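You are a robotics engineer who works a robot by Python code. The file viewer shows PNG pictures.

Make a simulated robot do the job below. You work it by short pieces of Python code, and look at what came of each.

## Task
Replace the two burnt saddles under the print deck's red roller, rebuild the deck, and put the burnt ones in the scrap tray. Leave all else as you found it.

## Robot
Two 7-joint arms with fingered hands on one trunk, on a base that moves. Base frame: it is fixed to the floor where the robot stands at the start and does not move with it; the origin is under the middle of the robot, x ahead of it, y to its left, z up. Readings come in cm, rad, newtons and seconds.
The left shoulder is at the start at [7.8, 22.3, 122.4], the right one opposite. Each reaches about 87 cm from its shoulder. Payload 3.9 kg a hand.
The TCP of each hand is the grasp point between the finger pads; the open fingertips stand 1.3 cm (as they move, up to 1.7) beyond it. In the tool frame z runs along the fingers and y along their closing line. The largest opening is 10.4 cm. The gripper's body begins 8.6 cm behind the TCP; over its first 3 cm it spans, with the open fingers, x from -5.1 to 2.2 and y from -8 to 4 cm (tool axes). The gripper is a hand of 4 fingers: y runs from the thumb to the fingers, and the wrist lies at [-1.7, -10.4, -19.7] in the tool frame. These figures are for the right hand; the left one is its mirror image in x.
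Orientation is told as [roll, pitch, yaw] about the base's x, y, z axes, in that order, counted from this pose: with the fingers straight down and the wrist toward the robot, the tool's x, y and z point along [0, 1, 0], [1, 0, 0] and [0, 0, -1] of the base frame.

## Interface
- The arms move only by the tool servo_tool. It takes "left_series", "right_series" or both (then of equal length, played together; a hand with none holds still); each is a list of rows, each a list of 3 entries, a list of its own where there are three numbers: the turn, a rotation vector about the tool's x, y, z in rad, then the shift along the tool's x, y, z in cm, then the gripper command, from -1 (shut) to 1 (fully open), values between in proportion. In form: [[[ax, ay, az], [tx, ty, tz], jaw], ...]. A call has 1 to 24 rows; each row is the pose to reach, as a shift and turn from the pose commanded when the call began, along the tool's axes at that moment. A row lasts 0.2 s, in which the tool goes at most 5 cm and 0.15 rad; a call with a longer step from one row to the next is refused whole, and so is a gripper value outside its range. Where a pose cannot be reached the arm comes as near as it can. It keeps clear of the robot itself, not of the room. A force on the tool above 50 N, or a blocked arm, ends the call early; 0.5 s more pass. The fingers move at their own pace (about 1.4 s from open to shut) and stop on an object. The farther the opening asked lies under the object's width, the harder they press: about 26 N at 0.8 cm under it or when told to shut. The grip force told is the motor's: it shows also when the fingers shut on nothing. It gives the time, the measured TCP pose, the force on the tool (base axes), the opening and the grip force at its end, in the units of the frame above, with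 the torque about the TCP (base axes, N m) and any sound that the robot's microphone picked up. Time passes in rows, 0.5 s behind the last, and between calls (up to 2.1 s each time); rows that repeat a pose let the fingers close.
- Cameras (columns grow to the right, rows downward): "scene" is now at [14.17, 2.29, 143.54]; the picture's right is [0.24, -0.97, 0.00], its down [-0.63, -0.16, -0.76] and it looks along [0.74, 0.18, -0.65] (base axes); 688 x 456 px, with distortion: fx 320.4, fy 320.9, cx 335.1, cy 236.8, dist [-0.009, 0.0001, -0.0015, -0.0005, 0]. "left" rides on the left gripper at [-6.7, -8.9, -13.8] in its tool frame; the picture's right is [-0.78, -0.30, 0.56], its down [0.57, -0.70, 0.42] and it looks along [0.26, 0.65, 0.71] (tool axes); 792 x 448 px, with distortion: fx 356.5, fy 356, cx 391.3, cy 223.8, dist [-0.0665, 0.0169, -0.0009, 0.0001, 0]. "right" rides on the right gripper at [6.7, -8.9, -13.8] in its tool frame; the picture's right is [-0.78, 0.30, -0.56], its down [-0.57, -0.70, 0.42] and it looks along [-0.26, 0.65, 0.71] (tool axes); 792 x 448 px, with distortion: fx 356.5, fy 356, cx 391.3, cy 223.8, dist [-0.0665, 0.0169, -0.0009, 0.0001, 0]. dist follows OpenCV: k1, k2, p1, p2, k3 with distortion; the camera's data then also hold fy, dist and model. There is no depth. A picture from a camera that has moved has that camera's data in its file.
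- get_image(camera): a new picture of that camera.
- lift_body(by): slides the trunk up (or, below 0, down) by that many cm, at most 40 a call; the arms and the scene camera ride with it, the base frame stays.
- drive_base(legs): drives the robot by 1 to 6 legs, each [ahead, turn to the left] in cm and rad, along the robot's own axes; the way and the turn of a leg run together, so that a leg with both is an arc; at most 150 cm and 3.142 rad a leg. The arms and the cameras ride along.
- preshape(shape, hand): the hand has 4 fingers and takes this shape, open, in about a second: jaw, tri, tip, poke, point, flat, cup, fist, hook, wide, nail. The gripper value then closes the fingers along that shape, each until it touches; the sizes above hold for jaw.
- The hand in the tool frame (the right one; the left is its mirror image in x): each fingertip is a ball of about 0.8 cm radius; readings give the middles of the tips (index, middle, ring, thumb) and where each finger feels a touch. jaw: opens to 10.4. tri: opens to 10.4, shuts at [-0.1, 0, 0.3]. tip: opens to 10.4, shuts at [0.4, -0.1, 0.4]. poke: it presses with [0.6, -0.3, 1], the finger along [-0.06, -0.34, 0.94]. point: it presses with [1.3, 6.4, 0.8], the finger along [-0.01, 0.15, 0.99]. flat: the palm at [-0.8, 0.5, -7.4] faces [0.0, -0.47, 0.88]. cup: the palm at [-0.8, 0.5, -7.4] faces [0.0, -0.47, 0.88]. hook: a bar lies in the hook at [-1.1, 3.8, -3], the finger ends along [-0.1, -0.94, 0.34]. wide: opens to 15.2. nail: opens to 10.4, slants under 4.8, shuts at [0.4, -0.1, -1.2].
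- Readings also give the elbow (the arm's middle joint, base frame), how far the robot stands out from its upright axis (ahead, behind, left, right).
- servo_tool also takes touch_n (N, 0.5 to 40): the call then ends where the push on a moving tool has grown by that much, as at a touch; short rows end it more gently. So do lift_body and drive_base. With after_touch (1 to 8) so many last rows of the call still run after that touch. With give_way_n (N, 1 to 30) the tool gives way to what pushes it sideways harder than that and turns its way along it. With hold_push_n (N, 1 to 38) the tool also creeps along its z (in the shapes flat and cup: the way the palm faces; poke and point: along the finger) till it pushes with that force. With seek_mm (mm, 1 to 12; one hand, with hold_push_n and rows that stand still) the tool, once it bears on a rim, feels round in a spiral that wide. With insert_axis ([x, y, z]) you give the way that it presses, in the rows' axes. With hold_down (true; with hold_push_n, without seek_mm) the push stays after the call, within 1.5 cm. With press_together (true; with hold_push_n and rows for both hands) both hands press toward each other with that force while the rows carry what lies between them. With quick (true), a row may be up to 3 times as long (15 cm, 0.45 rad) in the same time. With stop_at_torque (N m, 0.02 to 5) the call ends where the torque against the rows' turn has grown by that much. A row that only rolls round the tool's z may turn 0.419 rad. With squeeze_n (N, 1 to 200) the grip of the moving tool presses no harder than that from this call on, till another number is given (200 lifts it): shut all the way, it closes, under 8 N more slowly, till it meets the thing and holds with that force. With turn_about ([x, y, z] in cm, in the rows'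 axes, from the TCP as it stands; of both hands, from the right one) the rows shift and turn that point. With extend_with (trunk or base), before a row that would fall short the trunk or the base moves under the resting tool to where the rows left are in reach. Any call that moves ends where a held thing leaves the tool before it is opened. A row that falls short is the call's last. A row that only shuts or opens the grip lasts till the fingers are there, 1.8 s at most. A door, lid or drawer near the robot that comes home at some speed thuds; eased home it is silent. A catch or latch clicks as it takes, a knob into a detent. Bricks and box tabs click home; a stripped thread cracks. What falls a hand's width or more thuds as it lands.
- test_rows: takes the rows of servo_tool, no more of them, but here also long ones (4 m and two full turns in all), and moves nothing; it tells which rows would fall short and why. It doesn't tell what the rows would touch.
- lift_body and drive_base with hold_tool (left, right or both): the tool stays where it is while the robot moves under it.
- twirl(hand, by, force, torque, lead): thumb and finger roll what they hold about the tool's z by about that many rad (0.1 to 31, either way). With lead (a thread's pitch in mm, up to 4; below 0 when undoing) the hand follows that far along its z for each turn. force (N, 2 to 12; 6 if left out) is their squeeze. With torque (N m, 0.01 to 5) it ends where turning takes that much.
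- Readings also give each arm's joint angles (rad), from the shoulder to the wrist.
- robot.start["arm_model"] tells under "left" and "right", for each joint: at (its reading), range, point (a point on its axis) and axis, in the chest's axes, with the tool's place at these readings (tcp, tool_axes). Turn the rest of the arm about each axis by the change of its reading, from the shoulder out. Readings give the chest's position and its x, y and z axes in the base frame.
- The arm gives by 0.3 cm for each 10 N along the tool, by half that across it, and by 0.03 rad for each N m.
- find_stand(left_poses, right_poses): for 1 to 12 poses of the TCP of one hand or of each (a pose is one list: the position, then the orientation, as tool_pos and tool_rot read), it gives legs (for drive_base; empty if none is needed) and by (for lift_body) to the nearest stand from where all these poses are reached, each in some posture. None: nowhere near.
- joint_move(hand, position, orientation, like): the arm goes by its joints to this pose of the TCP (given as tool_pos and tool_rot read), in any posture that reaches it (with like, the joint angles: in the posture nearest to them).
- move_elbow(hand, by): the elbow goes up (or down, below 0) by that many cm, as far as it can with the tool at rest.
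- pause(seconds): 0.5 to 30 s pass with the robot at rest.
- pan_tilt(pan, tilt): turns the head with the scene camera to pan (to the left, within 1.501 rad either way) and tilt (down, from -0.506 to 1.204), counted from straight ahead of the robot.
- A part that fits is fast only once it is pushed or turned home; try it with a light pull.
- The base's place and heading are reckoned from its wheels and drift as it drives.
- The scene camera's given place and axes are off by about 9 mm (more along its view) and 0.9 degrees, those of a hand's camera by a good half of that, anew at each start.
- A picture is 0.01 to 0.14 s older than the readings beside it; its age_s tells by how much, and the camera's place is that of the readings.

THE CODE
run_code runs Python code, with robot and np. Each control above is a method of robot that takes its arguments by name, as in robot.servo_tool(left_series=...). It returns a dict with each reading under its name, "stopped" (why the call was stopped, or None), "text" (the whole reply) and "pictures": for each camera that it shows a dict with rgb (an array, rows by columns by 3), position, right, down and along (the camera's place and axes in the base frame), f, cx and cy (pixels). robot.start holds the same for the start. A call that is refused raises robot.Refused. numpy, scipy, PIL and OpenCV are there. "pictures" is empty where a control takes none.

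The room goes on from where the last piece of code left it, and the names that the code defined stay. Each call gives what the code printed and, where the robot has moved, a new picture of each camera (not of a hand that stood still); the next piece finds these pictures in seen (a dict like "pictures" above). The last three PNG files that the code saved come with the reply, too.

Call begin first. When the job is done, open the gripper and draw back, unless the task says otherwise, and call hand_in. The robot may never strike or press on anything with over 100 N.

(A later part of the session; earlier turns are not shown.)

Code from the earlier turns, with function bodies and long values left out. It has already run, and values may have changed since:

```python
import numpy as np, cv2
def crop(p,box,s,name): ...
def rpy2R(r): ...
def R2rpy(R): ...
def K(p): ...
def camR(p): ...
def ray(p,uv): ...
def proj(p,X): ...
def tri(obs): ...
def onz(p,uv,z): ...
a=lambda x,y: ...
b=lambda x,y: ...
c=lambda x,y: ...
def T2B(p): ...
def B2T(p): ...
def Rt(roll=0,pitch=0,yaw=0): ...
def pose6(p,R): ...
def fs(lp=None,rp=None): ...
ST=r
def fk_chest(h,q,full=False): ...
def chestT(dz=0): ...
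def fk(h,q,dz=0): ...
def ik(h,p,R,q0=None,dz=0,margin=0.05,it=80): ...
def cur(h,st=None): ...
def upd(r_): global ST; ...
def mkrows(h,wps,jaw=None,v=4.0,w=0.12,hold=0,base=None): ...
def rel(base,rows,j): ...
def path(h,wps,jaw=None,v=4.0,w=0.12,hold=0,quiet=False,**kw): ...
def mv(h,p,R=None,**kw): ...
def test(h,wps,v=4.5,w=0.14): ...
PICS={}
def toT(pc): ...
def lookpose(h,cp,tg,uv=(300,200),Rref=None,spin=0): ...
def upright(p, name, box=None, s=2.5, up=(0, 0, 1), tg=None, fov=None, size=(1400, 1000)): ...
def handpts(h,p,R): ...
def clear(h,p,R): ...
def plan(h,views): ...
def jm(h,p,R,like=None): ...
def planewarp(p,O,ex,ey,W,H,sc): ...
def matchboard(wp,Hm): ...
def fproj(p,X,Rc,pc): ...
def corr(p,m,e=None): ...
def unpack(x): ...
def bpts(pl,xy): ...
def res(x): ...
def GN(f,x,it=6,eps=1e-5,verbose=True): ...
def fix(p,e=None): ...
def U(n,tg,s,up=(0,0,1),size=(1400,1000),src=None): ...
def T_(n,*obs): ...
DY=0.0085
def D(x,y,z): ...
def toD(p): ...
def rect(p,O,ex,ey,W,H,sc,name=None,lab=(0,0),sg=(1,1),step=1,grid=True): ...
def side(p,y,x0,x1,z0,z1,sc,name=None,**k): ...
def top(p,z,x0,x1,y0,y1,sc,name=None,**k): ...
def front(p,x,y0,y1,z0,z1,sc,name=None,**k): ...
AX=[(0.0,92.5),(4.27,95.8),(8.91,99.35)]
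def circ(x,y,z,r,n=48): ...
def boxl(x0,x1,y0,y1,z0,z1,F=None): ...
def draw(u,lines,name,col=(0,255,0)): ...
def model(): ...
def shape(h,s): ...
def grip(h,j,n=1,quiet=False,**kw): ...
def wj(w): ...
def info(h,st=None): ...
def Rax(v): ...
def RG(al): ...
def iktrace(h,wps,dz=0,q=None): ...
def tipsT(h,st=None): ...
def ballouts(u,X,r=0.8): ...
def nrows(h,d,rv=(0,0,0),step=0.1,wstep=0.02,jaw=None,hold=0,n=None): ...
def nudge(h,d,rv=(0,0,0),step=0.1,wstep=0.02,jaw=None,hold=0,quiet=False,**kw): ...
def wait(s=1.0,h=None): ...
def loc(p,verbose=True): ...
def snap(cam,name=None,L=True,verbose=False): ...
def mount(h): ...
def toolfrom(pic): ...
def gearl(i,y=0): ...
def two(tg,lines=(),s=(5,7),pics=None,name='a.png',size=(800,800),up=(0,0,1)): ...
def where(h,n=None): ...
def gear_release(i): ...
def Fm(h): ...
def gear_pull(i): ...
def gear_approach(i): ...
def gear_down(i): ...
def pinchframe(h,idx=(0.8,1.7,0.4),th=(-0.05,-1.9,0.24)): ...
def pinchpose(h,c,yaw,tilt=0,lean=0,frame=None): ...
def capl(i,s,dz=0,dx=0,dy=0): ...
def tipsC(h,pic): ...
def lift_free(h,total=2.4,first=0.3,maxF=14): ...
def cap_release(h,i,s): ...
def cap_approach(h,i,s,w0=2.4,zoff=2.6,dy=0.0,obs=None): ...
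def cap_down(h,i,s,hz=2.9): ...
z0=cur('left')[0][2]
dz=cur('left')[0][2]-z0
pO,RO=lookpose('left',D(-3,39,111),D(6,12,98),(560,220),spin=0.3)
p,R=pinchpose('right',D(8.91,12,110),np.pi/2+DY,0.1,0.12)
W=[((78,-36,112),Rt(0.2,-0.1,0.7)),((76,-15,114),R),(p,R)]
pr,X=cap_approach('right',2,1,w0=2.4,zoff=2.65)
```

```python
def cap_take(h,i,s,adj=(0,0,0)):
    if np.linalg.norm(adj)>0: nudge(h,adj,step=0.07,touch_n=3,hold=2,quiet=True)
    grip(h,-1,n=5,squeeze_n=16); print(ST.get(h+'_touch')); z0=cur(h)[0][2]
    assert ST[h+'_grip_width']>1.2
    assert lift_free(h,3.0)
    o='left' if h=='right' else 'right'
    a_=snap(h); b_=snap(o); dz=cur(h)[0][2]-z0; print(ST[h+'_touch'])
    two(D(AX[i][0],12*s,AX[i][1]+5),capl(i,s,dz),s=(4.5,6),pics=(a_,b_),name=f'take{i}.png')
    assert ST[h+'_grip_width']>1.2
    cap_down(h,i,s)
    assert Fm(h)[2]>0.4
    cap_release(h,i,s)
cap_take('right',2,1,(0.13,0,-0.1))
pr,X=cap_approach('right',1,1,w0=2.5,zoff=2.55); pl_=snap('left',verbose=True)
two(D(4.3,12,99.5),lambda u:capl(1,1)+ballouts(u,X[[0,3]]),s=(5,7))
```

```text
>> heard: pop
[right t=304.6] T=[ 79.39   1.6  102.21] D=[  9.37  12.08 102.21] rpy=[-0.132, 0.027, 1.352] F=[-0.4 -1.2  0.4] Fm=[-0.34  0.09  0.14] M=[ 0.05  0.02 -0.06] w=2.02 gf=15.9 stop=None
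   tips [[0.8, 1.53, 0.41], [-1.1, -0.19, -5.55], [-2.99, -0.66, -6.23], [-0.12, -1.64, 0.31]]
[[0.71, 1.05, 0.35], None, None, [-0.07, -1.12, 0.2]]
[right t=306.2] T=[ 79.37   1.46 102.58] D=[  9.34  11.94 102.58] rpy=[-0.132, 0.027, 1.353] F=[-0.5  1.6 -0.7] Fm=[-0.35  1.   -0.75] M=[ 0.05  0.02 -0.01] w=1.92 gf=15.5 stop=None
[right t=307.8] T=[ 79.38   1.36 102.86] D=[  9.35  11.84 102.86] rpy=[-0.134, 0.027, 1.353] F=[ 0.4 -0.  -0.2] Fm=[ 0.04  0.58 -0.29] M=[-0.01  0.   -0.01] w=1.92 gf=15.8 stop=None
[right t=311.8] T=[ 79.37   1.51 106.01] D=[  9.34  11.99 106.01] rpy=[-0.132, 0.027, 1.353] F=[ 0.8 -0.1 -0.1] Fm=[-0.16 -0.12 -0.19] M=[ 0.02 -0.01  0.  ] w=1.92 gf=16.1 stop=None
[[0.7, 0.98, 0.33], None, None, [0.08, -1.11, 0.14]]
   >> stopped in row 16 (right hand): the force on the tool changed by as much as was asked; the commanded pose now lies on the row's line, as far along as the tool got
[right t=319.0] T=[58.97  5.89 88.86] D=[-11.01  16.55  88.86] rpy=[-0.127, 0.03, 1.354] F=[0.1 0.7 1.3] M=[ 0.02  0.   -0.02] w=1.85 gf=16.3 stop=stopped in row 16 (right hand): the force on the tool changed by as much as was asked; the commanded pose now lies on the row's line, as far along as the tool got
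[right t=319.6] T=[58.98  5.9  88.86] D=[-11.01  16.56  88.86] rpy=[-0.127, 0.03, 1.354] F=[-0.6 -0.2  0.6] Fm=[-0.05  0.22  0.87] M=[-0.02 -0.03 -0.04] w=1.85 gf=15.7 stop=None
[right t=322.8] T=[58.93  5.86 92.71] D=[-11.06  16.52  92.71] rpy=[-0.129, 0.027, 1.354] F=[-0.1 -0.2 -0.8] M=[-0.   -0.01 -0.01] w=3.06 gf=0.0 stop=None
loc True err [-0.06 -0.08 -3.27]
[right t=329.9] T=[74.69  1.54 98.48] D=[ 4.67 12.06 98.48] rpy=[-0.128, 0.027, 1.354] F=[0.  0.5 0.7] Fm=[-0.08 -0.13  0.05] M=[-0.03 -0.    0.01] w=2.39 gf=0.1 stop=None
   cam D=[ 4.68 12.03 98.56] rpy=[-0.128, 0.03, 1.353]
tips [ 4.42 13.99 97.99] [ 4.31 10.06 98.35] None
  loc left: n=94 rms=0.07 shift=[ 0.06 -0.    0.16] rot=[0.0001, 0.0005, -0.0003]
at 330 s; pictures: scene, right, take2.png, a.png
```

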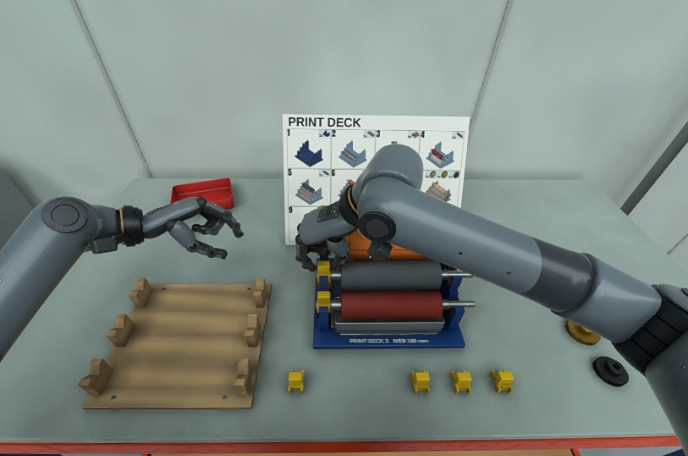

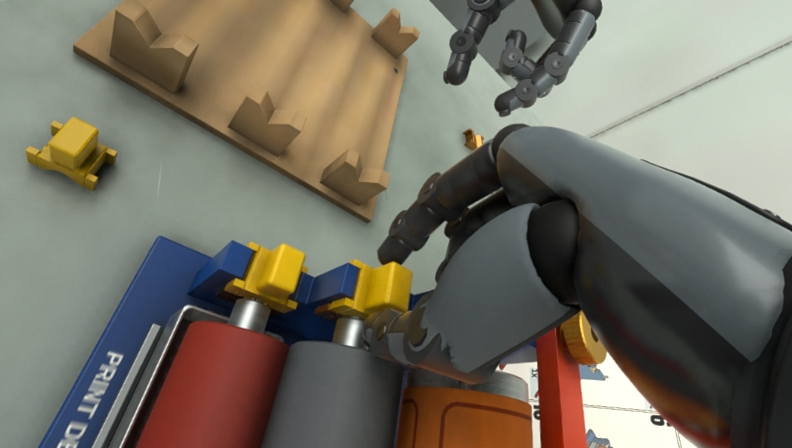

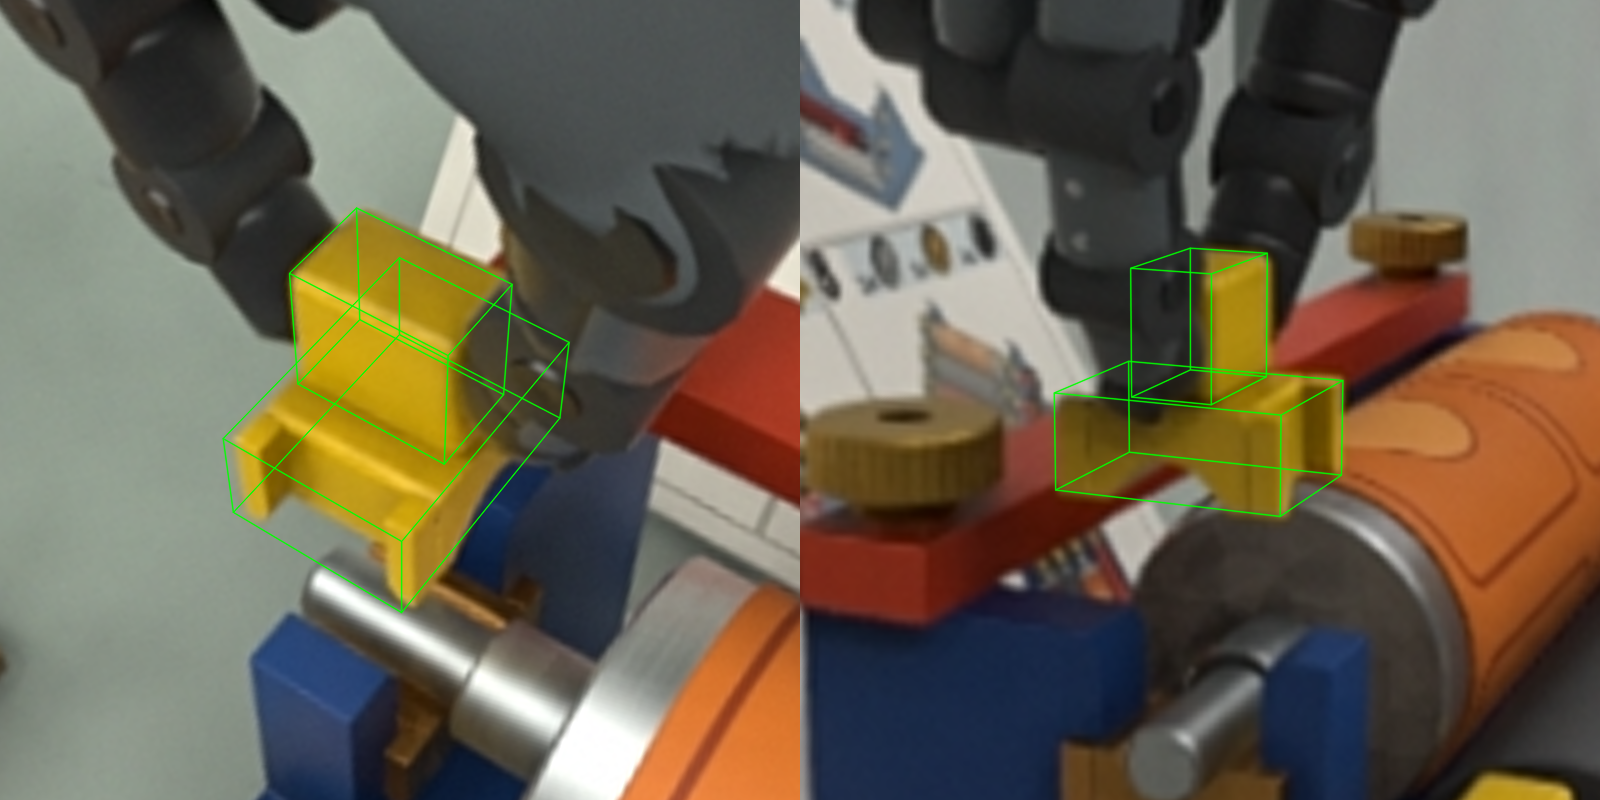

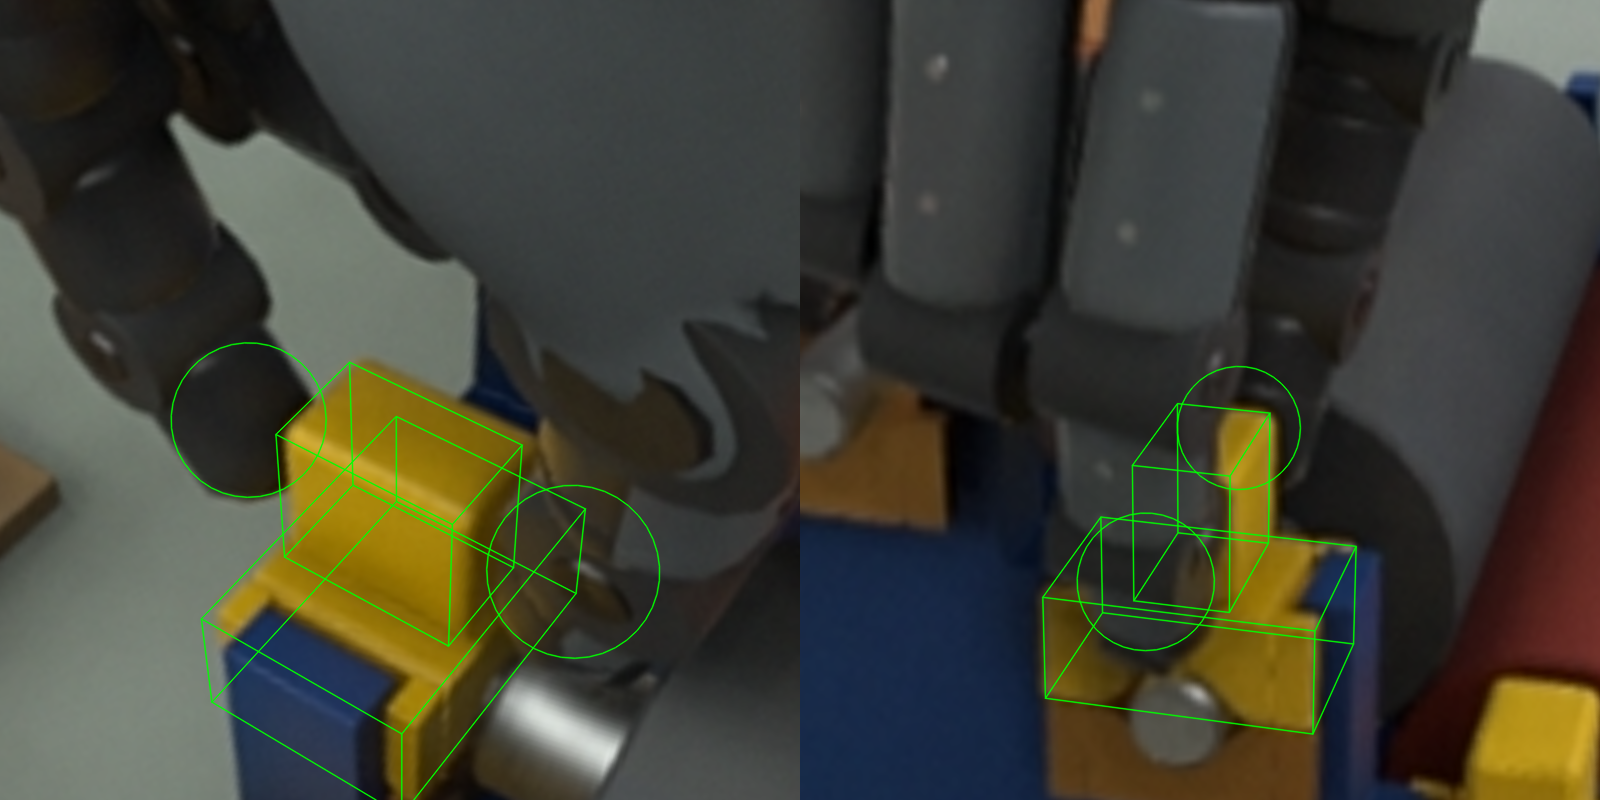

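```python
cap_take('right',1,1,(0,0,0))
pr,X=cap_approach('right',0,1,w0=2.5,zoff=2.55); pl_=snap('left',verbose=True)
two(D(0,12,96),lambda u:capl(0,1)+ballouts(u,X[[0,3]]),s=(5,7))
```

```text
>> heard: pop
[right t=331.6] T=[74.69  1.55 98.47] D=[ 4.66 12.07 98.47] rpy=[-0.128, 0.027, 1.352] F=[-0.2  0.8  1.1] Fm=[-0.28  0.05  0.12] M=[ 0.02  0.   -0.04] w=1.57 gf=15.8 stop=None
   tips [[0.81, 1.4, 0.4], [-1.1, -0.3, -5.45], [-3.0, -0.58, -6.31], [-0.16, -1.68, 0.23]]
[[0.74, 1.01, 0.38], None, None, [0.01, -1.04, 0.22]]
[right t=333.4] T=[74.64  1.48 98.83] D=[ 4.61 12.   98.83] rpy=[-0.128, 0.027, 1.352] F=[-0.3  1.  -1.1] Fm=[-0.1   0.98 -1.34] M=[ 0.03 -0.02  0.  ] w=1.6 gf=15.4 stop=None
[right t=335.0] T=[74.6   1.48 99.1 ] D=[ 4.58 12.   99.1 ] rpy=[-0.128, 0.027, 1.352] F=[ 0.3  1.1 -0.3] Fm=[-0.14  1.32 -0.48] M=[ 0.01 -0.03 -0.01] w=1.53 gf=15.7 stop=None
[right t=339.0] T=[ 74.49   1.49 102.25] D=[  4.47  12.01 102.25] rpy=[-0.128, 0.027, 1.354] F=[-0.7 -0.2 -0.6] Fm=[ 0.09 -0.01 -0.18] M=[ 0.02 -0.01  0.01] w=1.57 gf=16.3 stop=None
[[0.6, 0.97, 0.4], None, None, [0.04, -1.19, 0.23]]
   >> stopped in row 18 (right hand): the force on the tool changed by as much as was asked; the commanded pose now lies on the row's line, as far along as the tool got
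[right t=346.7] T=[59.04 -0.88 88.56] D=[-11.01   9.77  88.56] rpy=[-0.129, 0.029, 1.355] F=[ 0.4 -0.2  1.7] M=[ 0.02 -0.01 -0.01] w=1.62 gf=15.3 stop=stopped in row 18 (right hand): the force on the tool changed by as much as was asked; the commanded pose now lies on the row's line, as far along as the tool got
[right t=347.3] T=[59.07 -1.05 88.63] D=[-10.98   9.61  88.63] rpy=[-0.129, 0.029, 1.355] F=[0.7 1.  0.8] Fm=[-0.03  0.39  1.02] M=[ 0.    0.01 -0.01] w=1.62 gf=15.9 stop=None
[right t=350.6] T=[59.19 -1.03 92.59] D=[-10.86   9.62  92.59] rpy=[-0.129, 0.029, 1.355] F=[-0.5 -0.3  0.5] M=[ 0.01 -0.01  0.  ] w=2.97 gf=0.1 stop=None
loc None err [-0.09  0.24 -3.09]
[right t=357.8] T=[70.34  1.54 95.43] D=[ 0.31 12.1  95.43] rpy=[-0.129, 0.029, 1.355] F=[-0.2 -1.1  0.2] Fm=[ 0.05 -0.46  0.19] M=[ 0.    0.   -0.03] w=2.59 gf=0.1 stop=None
   cam D=[ 0.38 12.15 95.53] rpy=[-0.128, 0.029, 1.354]
tips [ 0.14 14.14 95.  ] [-0.05 10.   95.23] [None, None, None, [0.19, -1.36, 0.16]]
  loc left: n=95 rms=0.07 shift=[0.06 0.   0.16] rot=[0.0, 0.0005, -0.0001]
at 358 s; pictures: scene, right, take1.png, a.png
```

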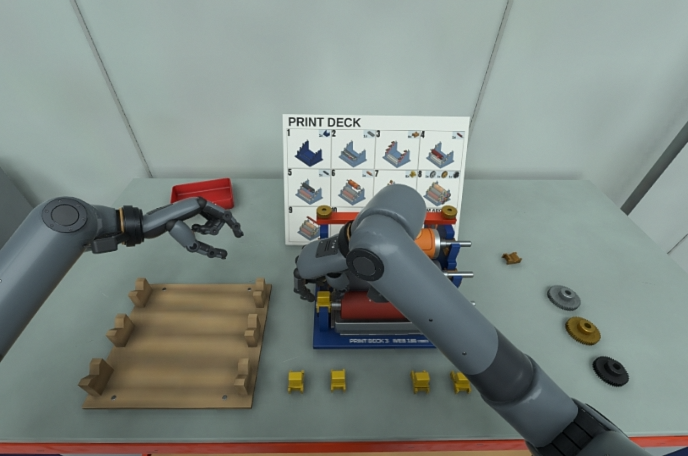

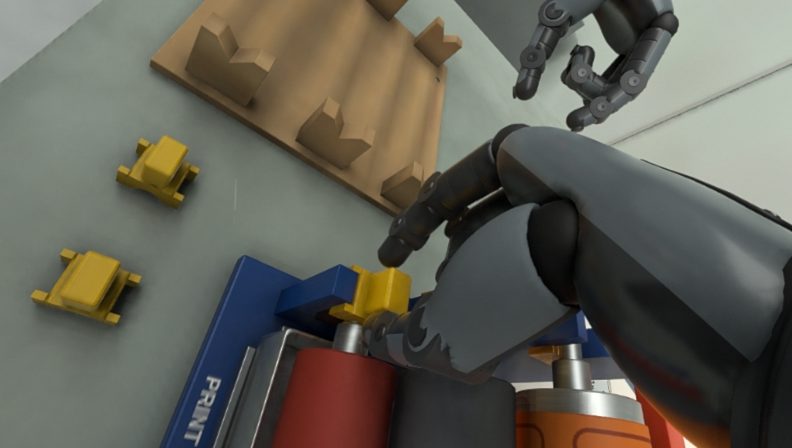

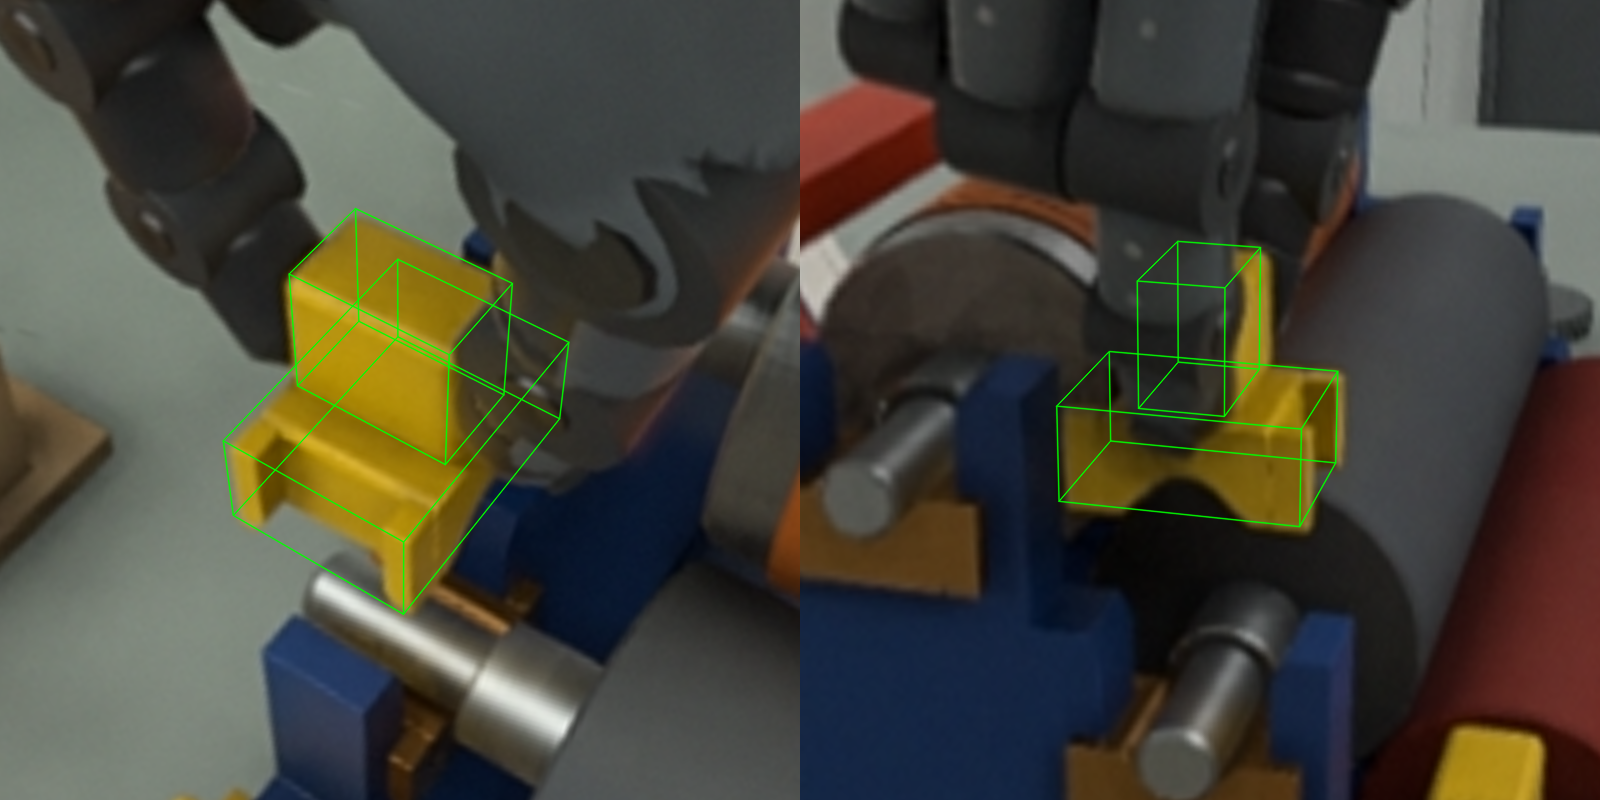

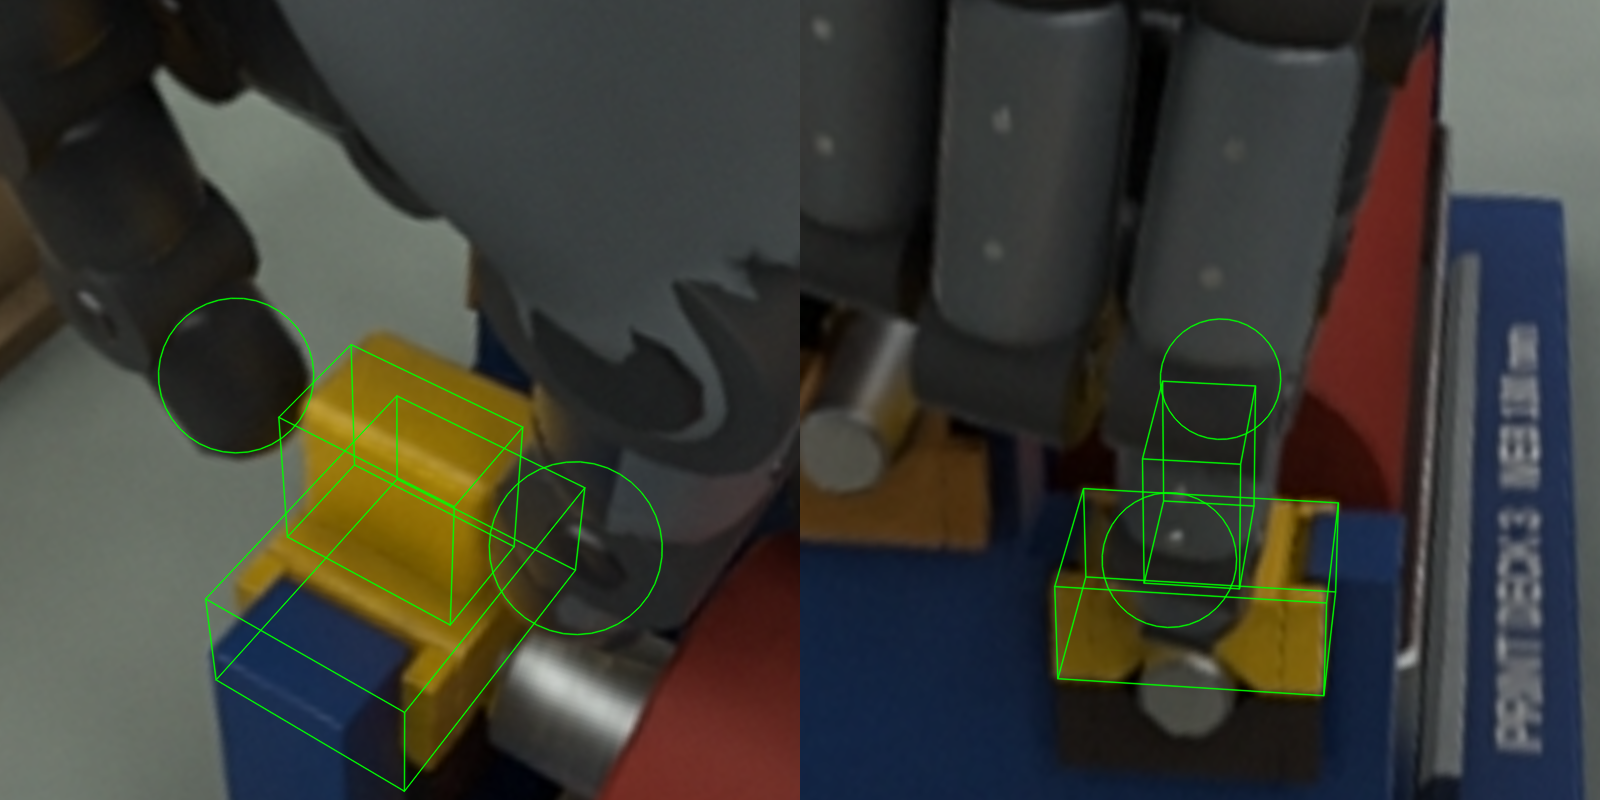

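```python
cap_take('right',0,1,(0.06,-0.15,-0.1))
path('right',[((60,-10,104),None),((66,-18,116),Rt(0,0,0.6))],v=3.5)
print(ST['right_joint angles'],B2T(ST['right_elbow']))
snap('right','r10'); snap('left','l10'); snap('scene','s1')
```

```text
[right t=360.8] T=[70.22  1.48 95.34] D=[ 0.2  12.04 95.34] rpy=[-0.127, 0.029, 1.353] F=[-1.1 -1.4 -0.7] Fm=[-0.41 -0.43 -0.06] M=[ 0.    0.01 -0.02] w=1.72 gf=7.4 stop=None
   tips [[0.77, 1.5, 0.37], [-1.01, -0.32, -5.51], [-3.05, -0.71, -6.29], [0.02, -1.78, 0.29]]
[[0.71, 0.94, 0.42], None, None, [0.06, -1.14, 0.33]]
   >> heard: pop
[right t=362.4] T=[70.22  1.62 95.83] D=[ 0.2  12.18 95.83] rpy=[-0.127, 0.029, 1.353] F=[ 0.4  0.2 -1.2] Fm=[-0.19 -0.4  -0.83] M=[ 0.01 -0.   -0.06] w=1.83 gf=11.9 stop=None
[right t=364.0] T=[70.33  1.51 96.03] D=[ 0.3  12.07 96.03] rpy=[-0.127, 0.029, 1.353] F=[-0.2  0.2 -2.2] Fm=[-0.19 -0.04 -0.88] M=[ 0.02  0.01 -0.02] w=1.83 gf=10.7 stop=None
[right t=368.0] T=[70.26  1.47 98.87] D=[ 0.23 12.03 98.87] rpy=[-0.128, 0.029, 1.356] F=[ 1.1  0.8 -0.1] Fm=[ 0.45 -0.2   0.04] M=[ 0.    0.01 -0.01] w=1.9 gf=10.8 stop=None
[[0.69, 0.93, 0.41], None, None, [0.09, -1.16, 0.15]]
   >> right hand out of reach, approached as far as the arm can: row 6 (row 6: joint 4, 6 at its end (1 is at the shoulder); short by 0.5 cm and 0.0 rad)
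[right t=375.5] T=[61.53 -7.47 98.65] D=[-8.57  3.17 98.65] rpy=[-0.127, 0.029, 1.355] F=[0.4 0.4 0.3] M=[-0.01  0.01 -0.01] w=1.8 gf=15.9 stop=None
[right t=376.1] T=[61.53 -7.48 98.65] D=[-8.57  3.16 98.65] rpy=[-0.128, 0.027, 1.352] F=[ 0.2 -0.3  0.1] Fm=[-0.2   0.27 -0.09] M=[-0.01  0.01 -0.03] w=1.8 gf=17.1 stop=None
Traceback (most recent call last):
  File "code56", line 2, in <module>
    cap_take('right',0,1,(0.06,-0.15,-0.1))
    ~~~~~~~~^^^^^^^^^^^^^^^^^^^^^^^^^^^^^^^
  File "code54", line 12, in cap_take
    assert Fm(h)[2]>0.4
           ^^^^^^^^^^^^
AssertionError
at 376 s; pictures: scene, right, take0.png
```

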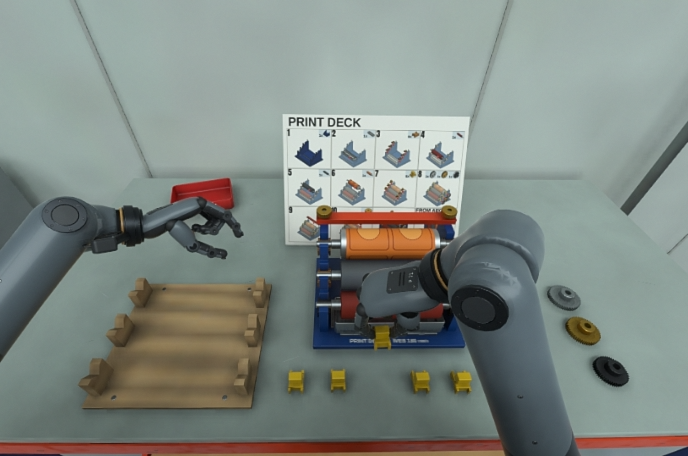

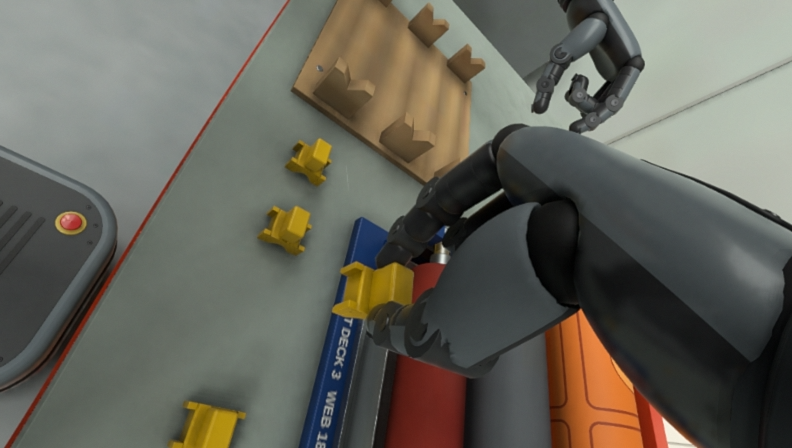

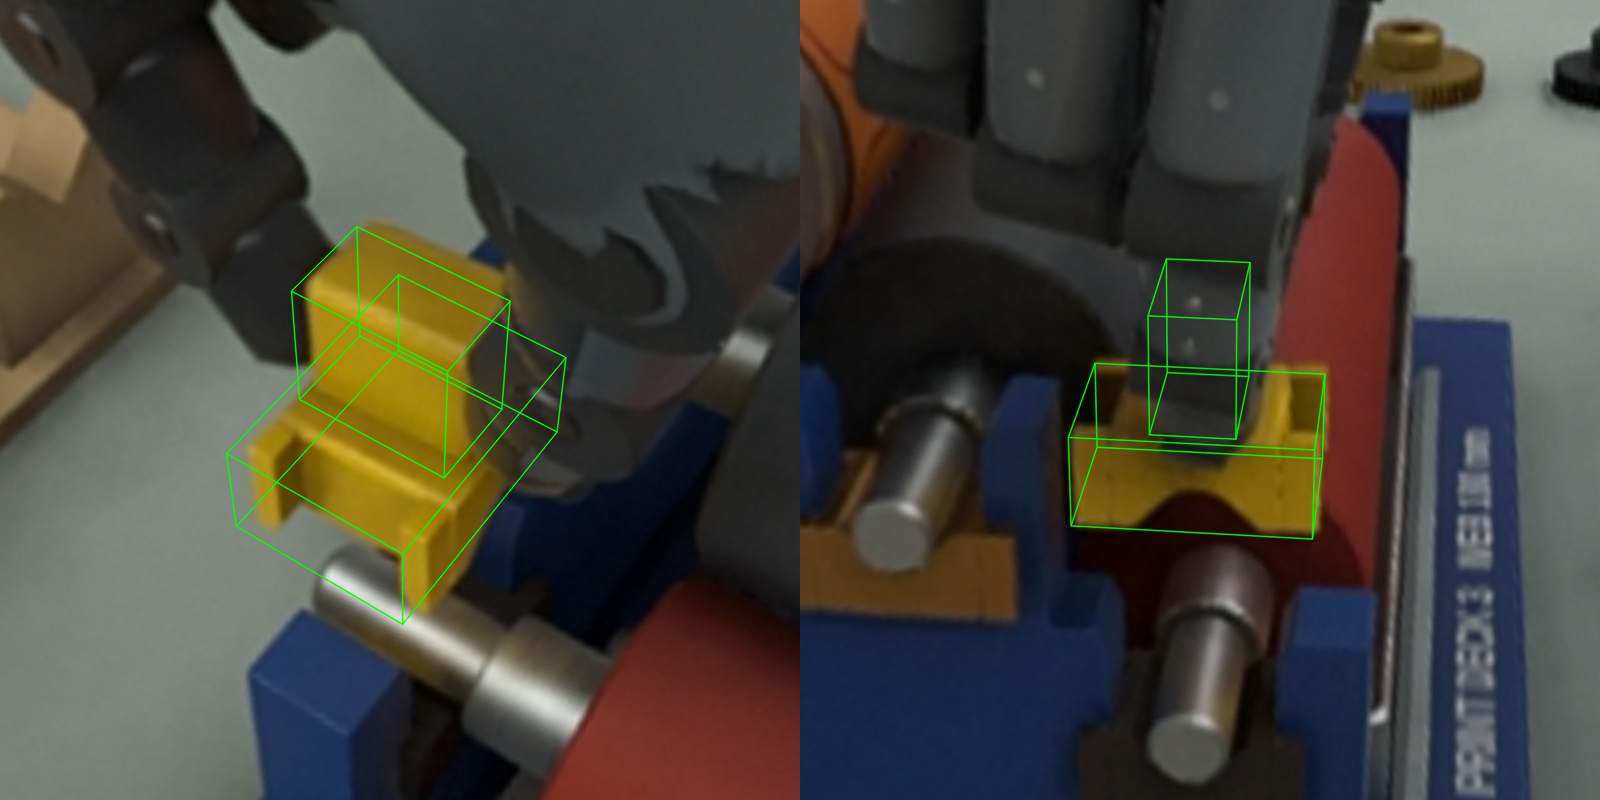

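```python
print(ST['right_joint angles'],B2T(ST['right_elbow']),ST['chest position'])
W=[((61,-7.6,95),None),((59.5,-8,91.5),None),((59.5,-8,89.6),None)]
test('right',W)
r_=path('right',W,v=1.5,hold=2)
print(ST['right_joint angles'])
if not r_['stopped']:
    nudge('right',(0,0,-1.4),step=0.07,touch_n=2); wait(0.6,'right')
```

```text
[0.159, 0.229, -0.346, 2.508, 0.737, -1.923, -0.476] [ 36.6  -27.88  93.31] [21.18, 6.21, 121.03]
every row is in reach
right fingertips at the last pose, as now bent (base frame): [[58.5, 10.0, 89.1], [59.7, 8.6, 95.4], [61.5, 8.5, 96.4], [59.4, 6.9, 89.5]]
[right t=378.2] T=[59.3  -8.04 89.77] D=[-10.81   2.61  89.77] rpy=[-0.128, 0.027, 1.352] F=[ 0.6 -0.1  0. ] Fm=[ 0.1  -0.17 -0.44] M=[0.02 0.03 0.04] w=1.8 gf=15.9 stop=None
[-0.106, 0.312, -0.45, 2.473, 0.606, -1.656, -0.644]
   >> stopped in row 16 (right hand): the force on the tool changed by as much as was asked; the commanded pose now lies on the row's line, as far along as the tool got
[right t=381.9] T=[59.32 -8.22 88.65] D=[-10.79   2.43  88.65] rpy=[-0.128, 0.027, 1.352] F=[ 0.  -0.3  0.8] M=[ 0.04 -0.    0.01] w=1.81 gf=15.5 stop=stopped in row 16 (right hand): the force on the tool changed by as much as was asked; the commanded pose now lies on the row's line, as far along as the tool got
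[right t=382.5] T=[59.32 -8.21 88.65] D=[-10.79   2.44  88.65] rpy=[-0.128, 0.027, 1.352] F=[-0.2  0.7  0.1] Fm=[-0.32  0.12  0.62] M=[0.03 0.02 0.01] w=1.81 gf=15.9 stop=None
at 382 s; pictures: scene, right
```

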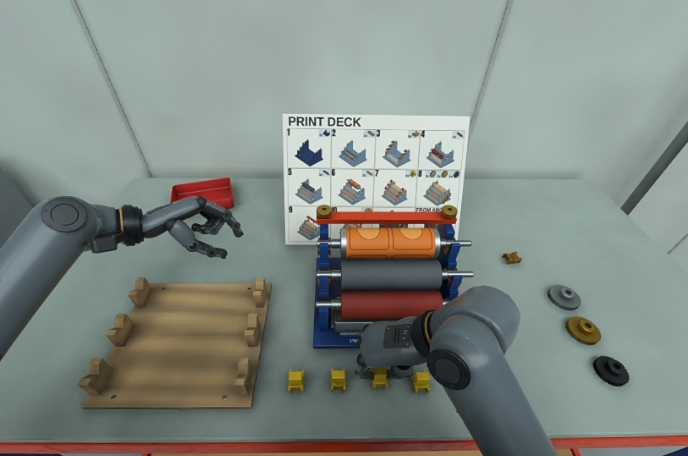

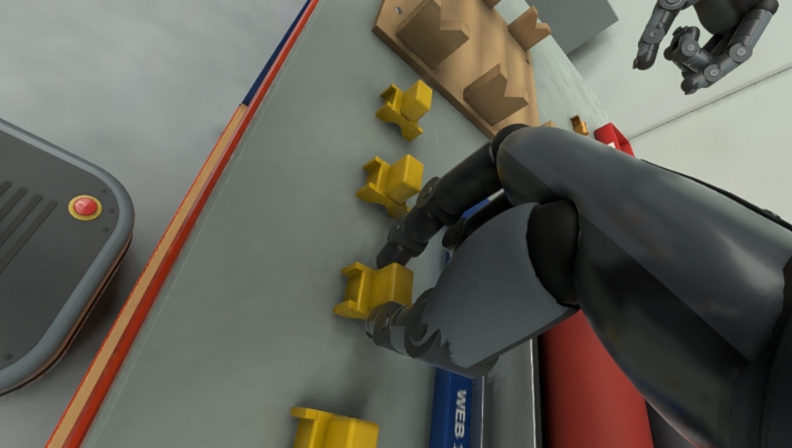

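```python
cap_release('right',0,1)
upd(robot.lift_body(by=8)); info('right'); info('left'); print(ST['chest position'])
W=[((66,-4,108),None),((74,2,112),Rt(0,0,1.3))]
test('right',W); path('right',W,v=3); print(ST['right_joint angles'],B2T(ST['right_elbow']))
pr=snap('right','r11',verbose=True)
def recttop(p,z,u0,u1,v0,v1,sc,name=None,**k): return rect(p,(u1,v1,z),(0,-1,0),(-1,0,0),v1-v0,u1-u0,sc,name,lab=(v1,u1),sg=(-1,-1),**k)
def rectside(p,v,u0,u1,z0,z1,sc,name=None,**k): return rect(p,(u0,v,z1),(1,0,0),(0,0,-1),u1-u0,z1-z0,sc,name,lab=(u0,z1),sg=(1,-1),**k)
_=recttop(PICS['l6'],90,54,82,11,42,40,'a.png')
_=rectside(pr,14.5,54,82,85,94,50,'b.png')
_=recttop(pr,90,54,82,11,42,40,'c.png')
```

```text
[right t=385.9] T=[59.49 -8.1  92.82] D=[-10.62   2.55  92.82] rpy=[-0.126, 0.026, 1.355] F=[-0.   0.3  0.4] M=[-0.01 -0.01  0.  ] w=3.0 gf=0.1 stop=None
[right t=387.4] T=[ 59.43  -8.18 100.76] D=[-10.68   2.47 100.76] rpy=[-0.127, 0.026, 1.354] F=[ 0.7 -0.1  0.3] M=[-0.01 -0.01  0.01] w=3.0 gf=0.1 stop=None
[left t=387.4] T=[ 77.98  19.   108.76] D=[  8.1   29.49 108.76] rpy=[-0.608, -0.434, -0.55] F=[-0.8  0.2 -0.4] M=[-0.    0.03  0.01] w=2.67 gf=0.0 stop=None
[21.15, 6.11, 129.0]
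every row is in reach
right fingertips at the last pose, as now bent (base frame): [[69.6, 24.6, 111.6], [71.6, 22.1, 116.6], [73.5, 21.8, 117.4], [70.6, 20.2, 111.7]]
[right t=389.5] T=[ 73.99   2.16 112.12] D=[  3.97  12.68 112.12] rpy=[0.0, 0.003, 1.303] F=[ 0.2 -0.4  0.1] M=[-0.03 -0.01  0.01] w=2.99 gf=0.0 stop=None
[0.737, 0.276, -0.419, 1.941, 0.988, -1.724, -0.216] [ 51.82 -26.24 110.38]
  loc right: n=15 rms=0.08 shift=[-0.06  0.05 -0.03] rot=[-0.0002, -0.0011, -0.0008]
at 390 s; pictures: scene, right, left, a.png, b.png, c.png
```

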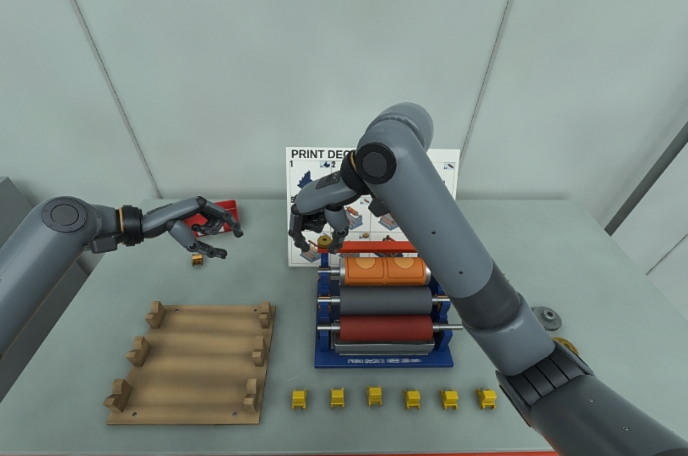

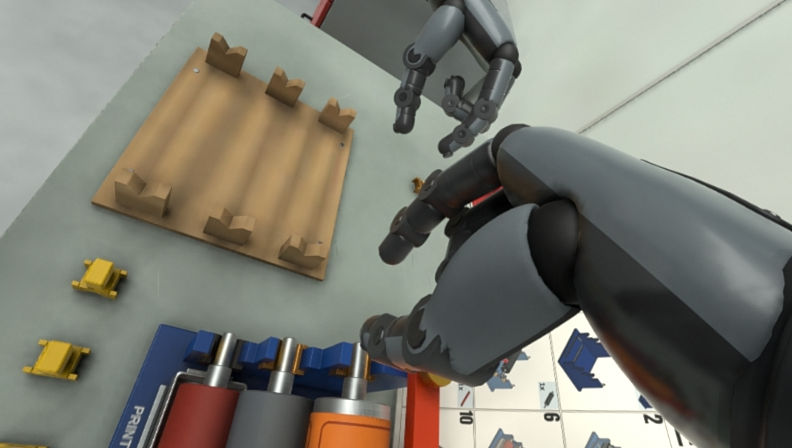

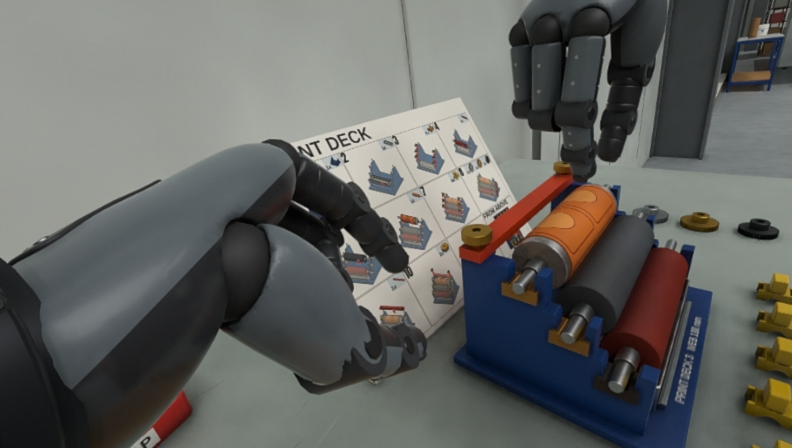

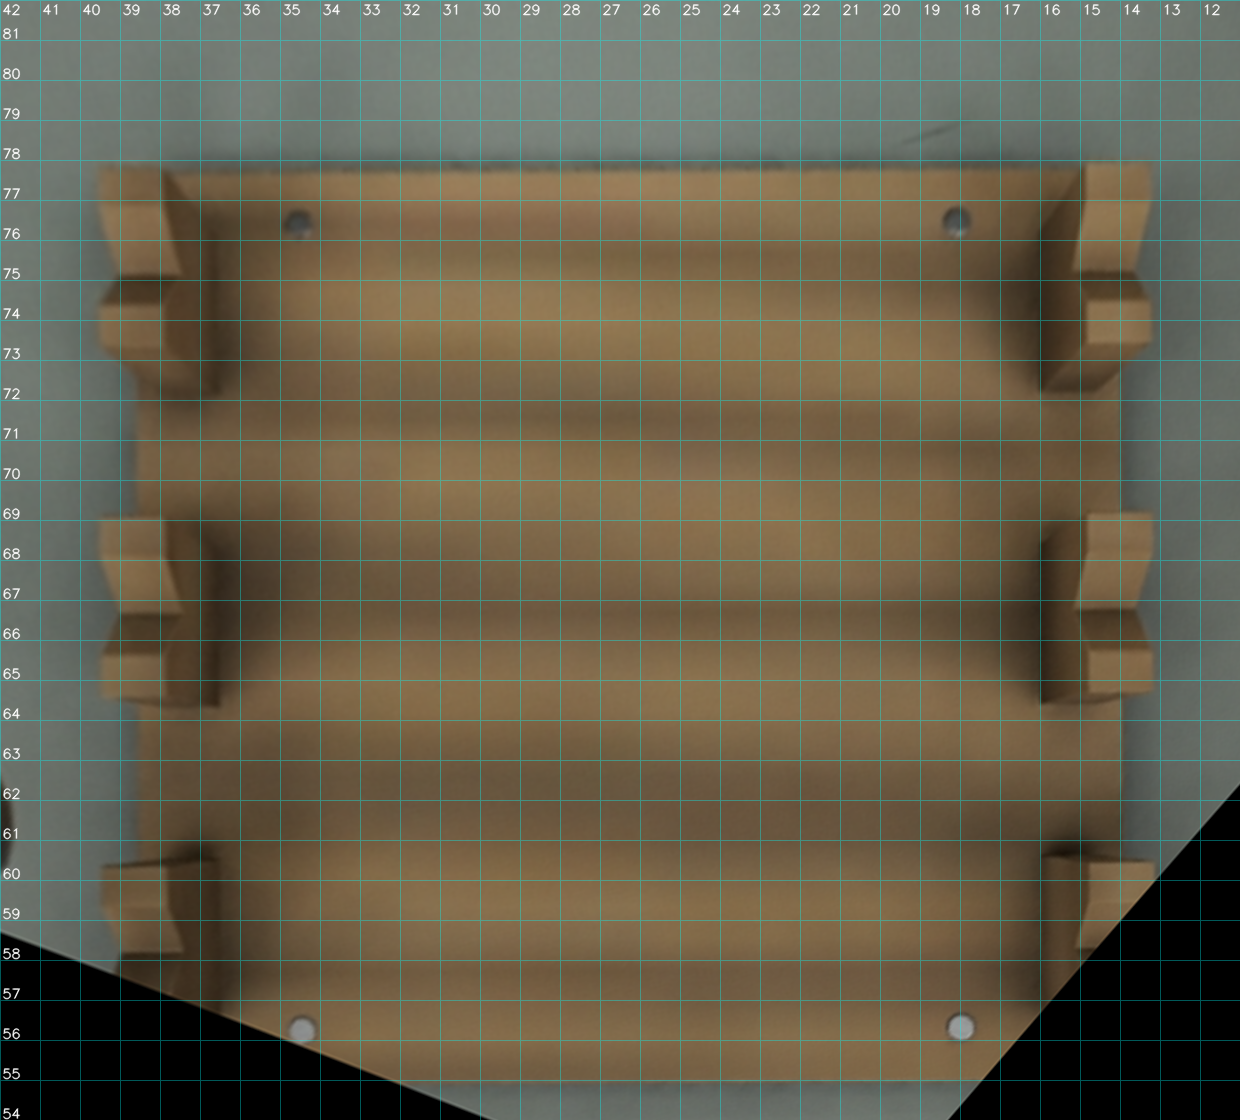

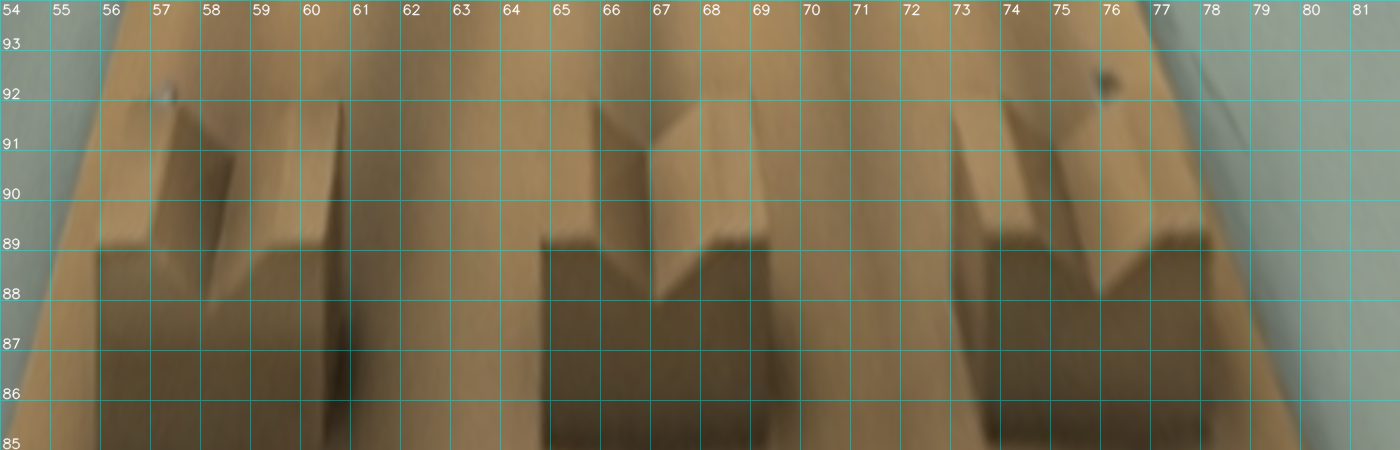

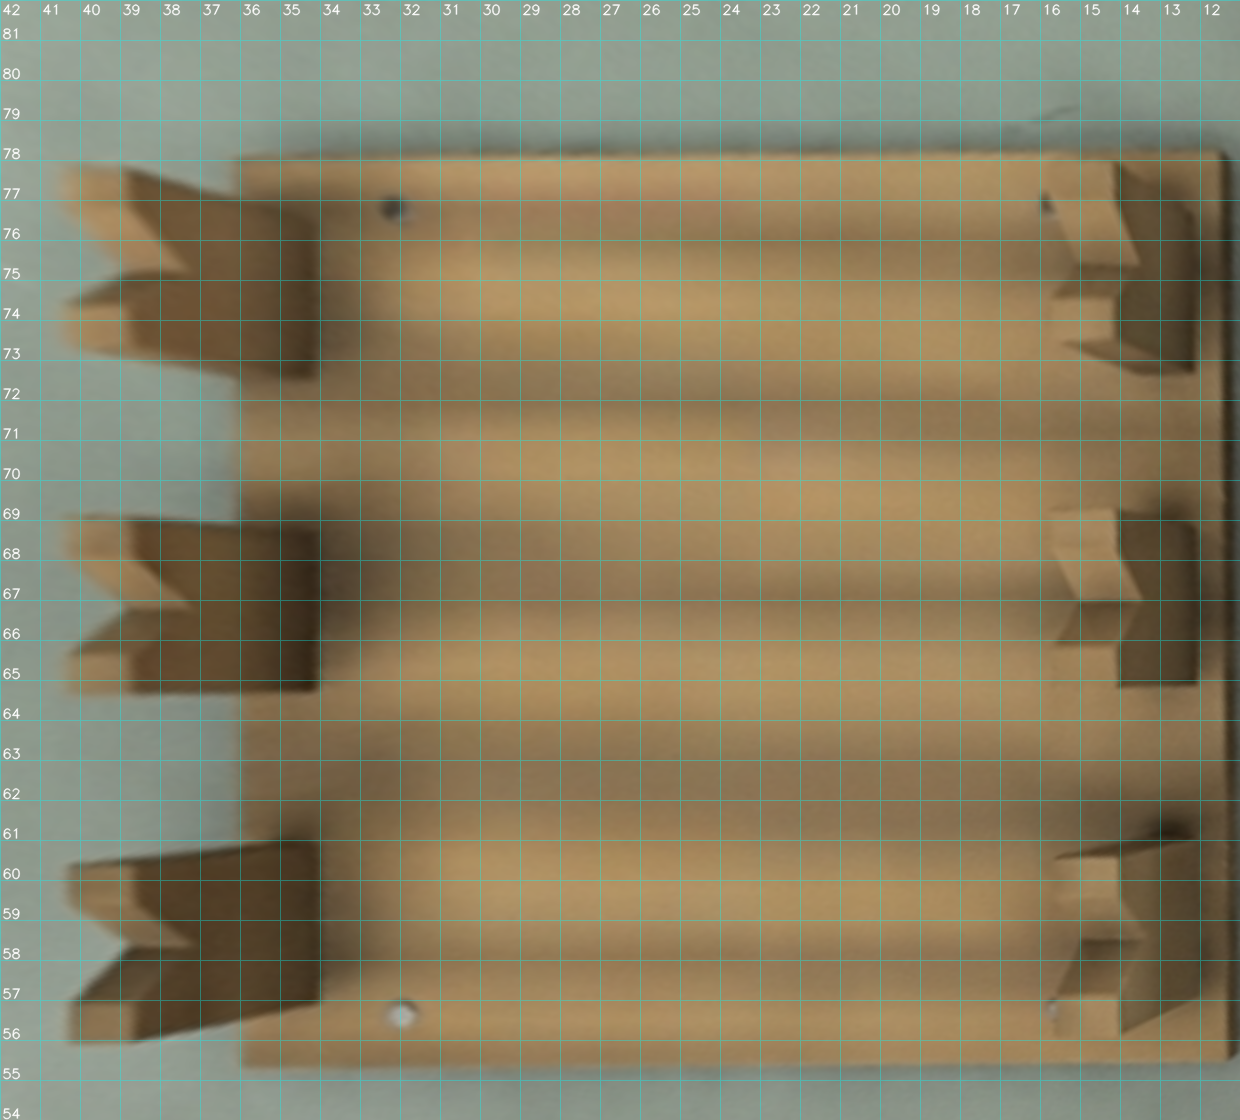

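```python
def RP(p): return lambda x,y:(p,proj(p,[(82-y/40,42-x/40,90)])[0])
A_=RP(PICS['l6']);B_=RP(PICS['r11'])
T_('topRmid',A_(1153,692),B_(1116,688));T_('VRmid_o',A_(1135,609),B_(1143,600));T_('VRmid_i',A_(1075,608),B_(1080,600));T_('VLmid_i',A_(182,613),B_(193,609))
T_('VRback_o',A_(1135,272),B_(1141,265));T_('VLback_i',A_(182,275),B_(190,272));T_('VLfront_i',A_(184,952),B_(196,947));T_('topLmid_i',A_(165,697),B_(133,694));T_('screw',A_(302,1029),B_(402,1015))
```

```text
topRmid [64.72 13.55 91.01] [1.5, 1.1]
VRmid_o [66.91 13.54 89.74] [1.4, 1.0]
VRmid_i [66.92 15.08 89.83] [1.3, 0.9]
VLmid_i [66.76 37.57 89.65] [0.4, 0.3]
VRback_o [75.35 13.56 89.8 ] [0.8, 0.7]
VLback_i [75.25 37.55 89.74] [0.2, 0.2]
VLfront_i [58.21 37.53 89.64] [0.6, 0.4]
topLmid_i [64.59 37.57 90.88] [0.9, 0.6]
screw [55.79 35.27 86.8 ] [0.7, 0.5]
at 390 s; pictures: none, as the robot has not moved
```

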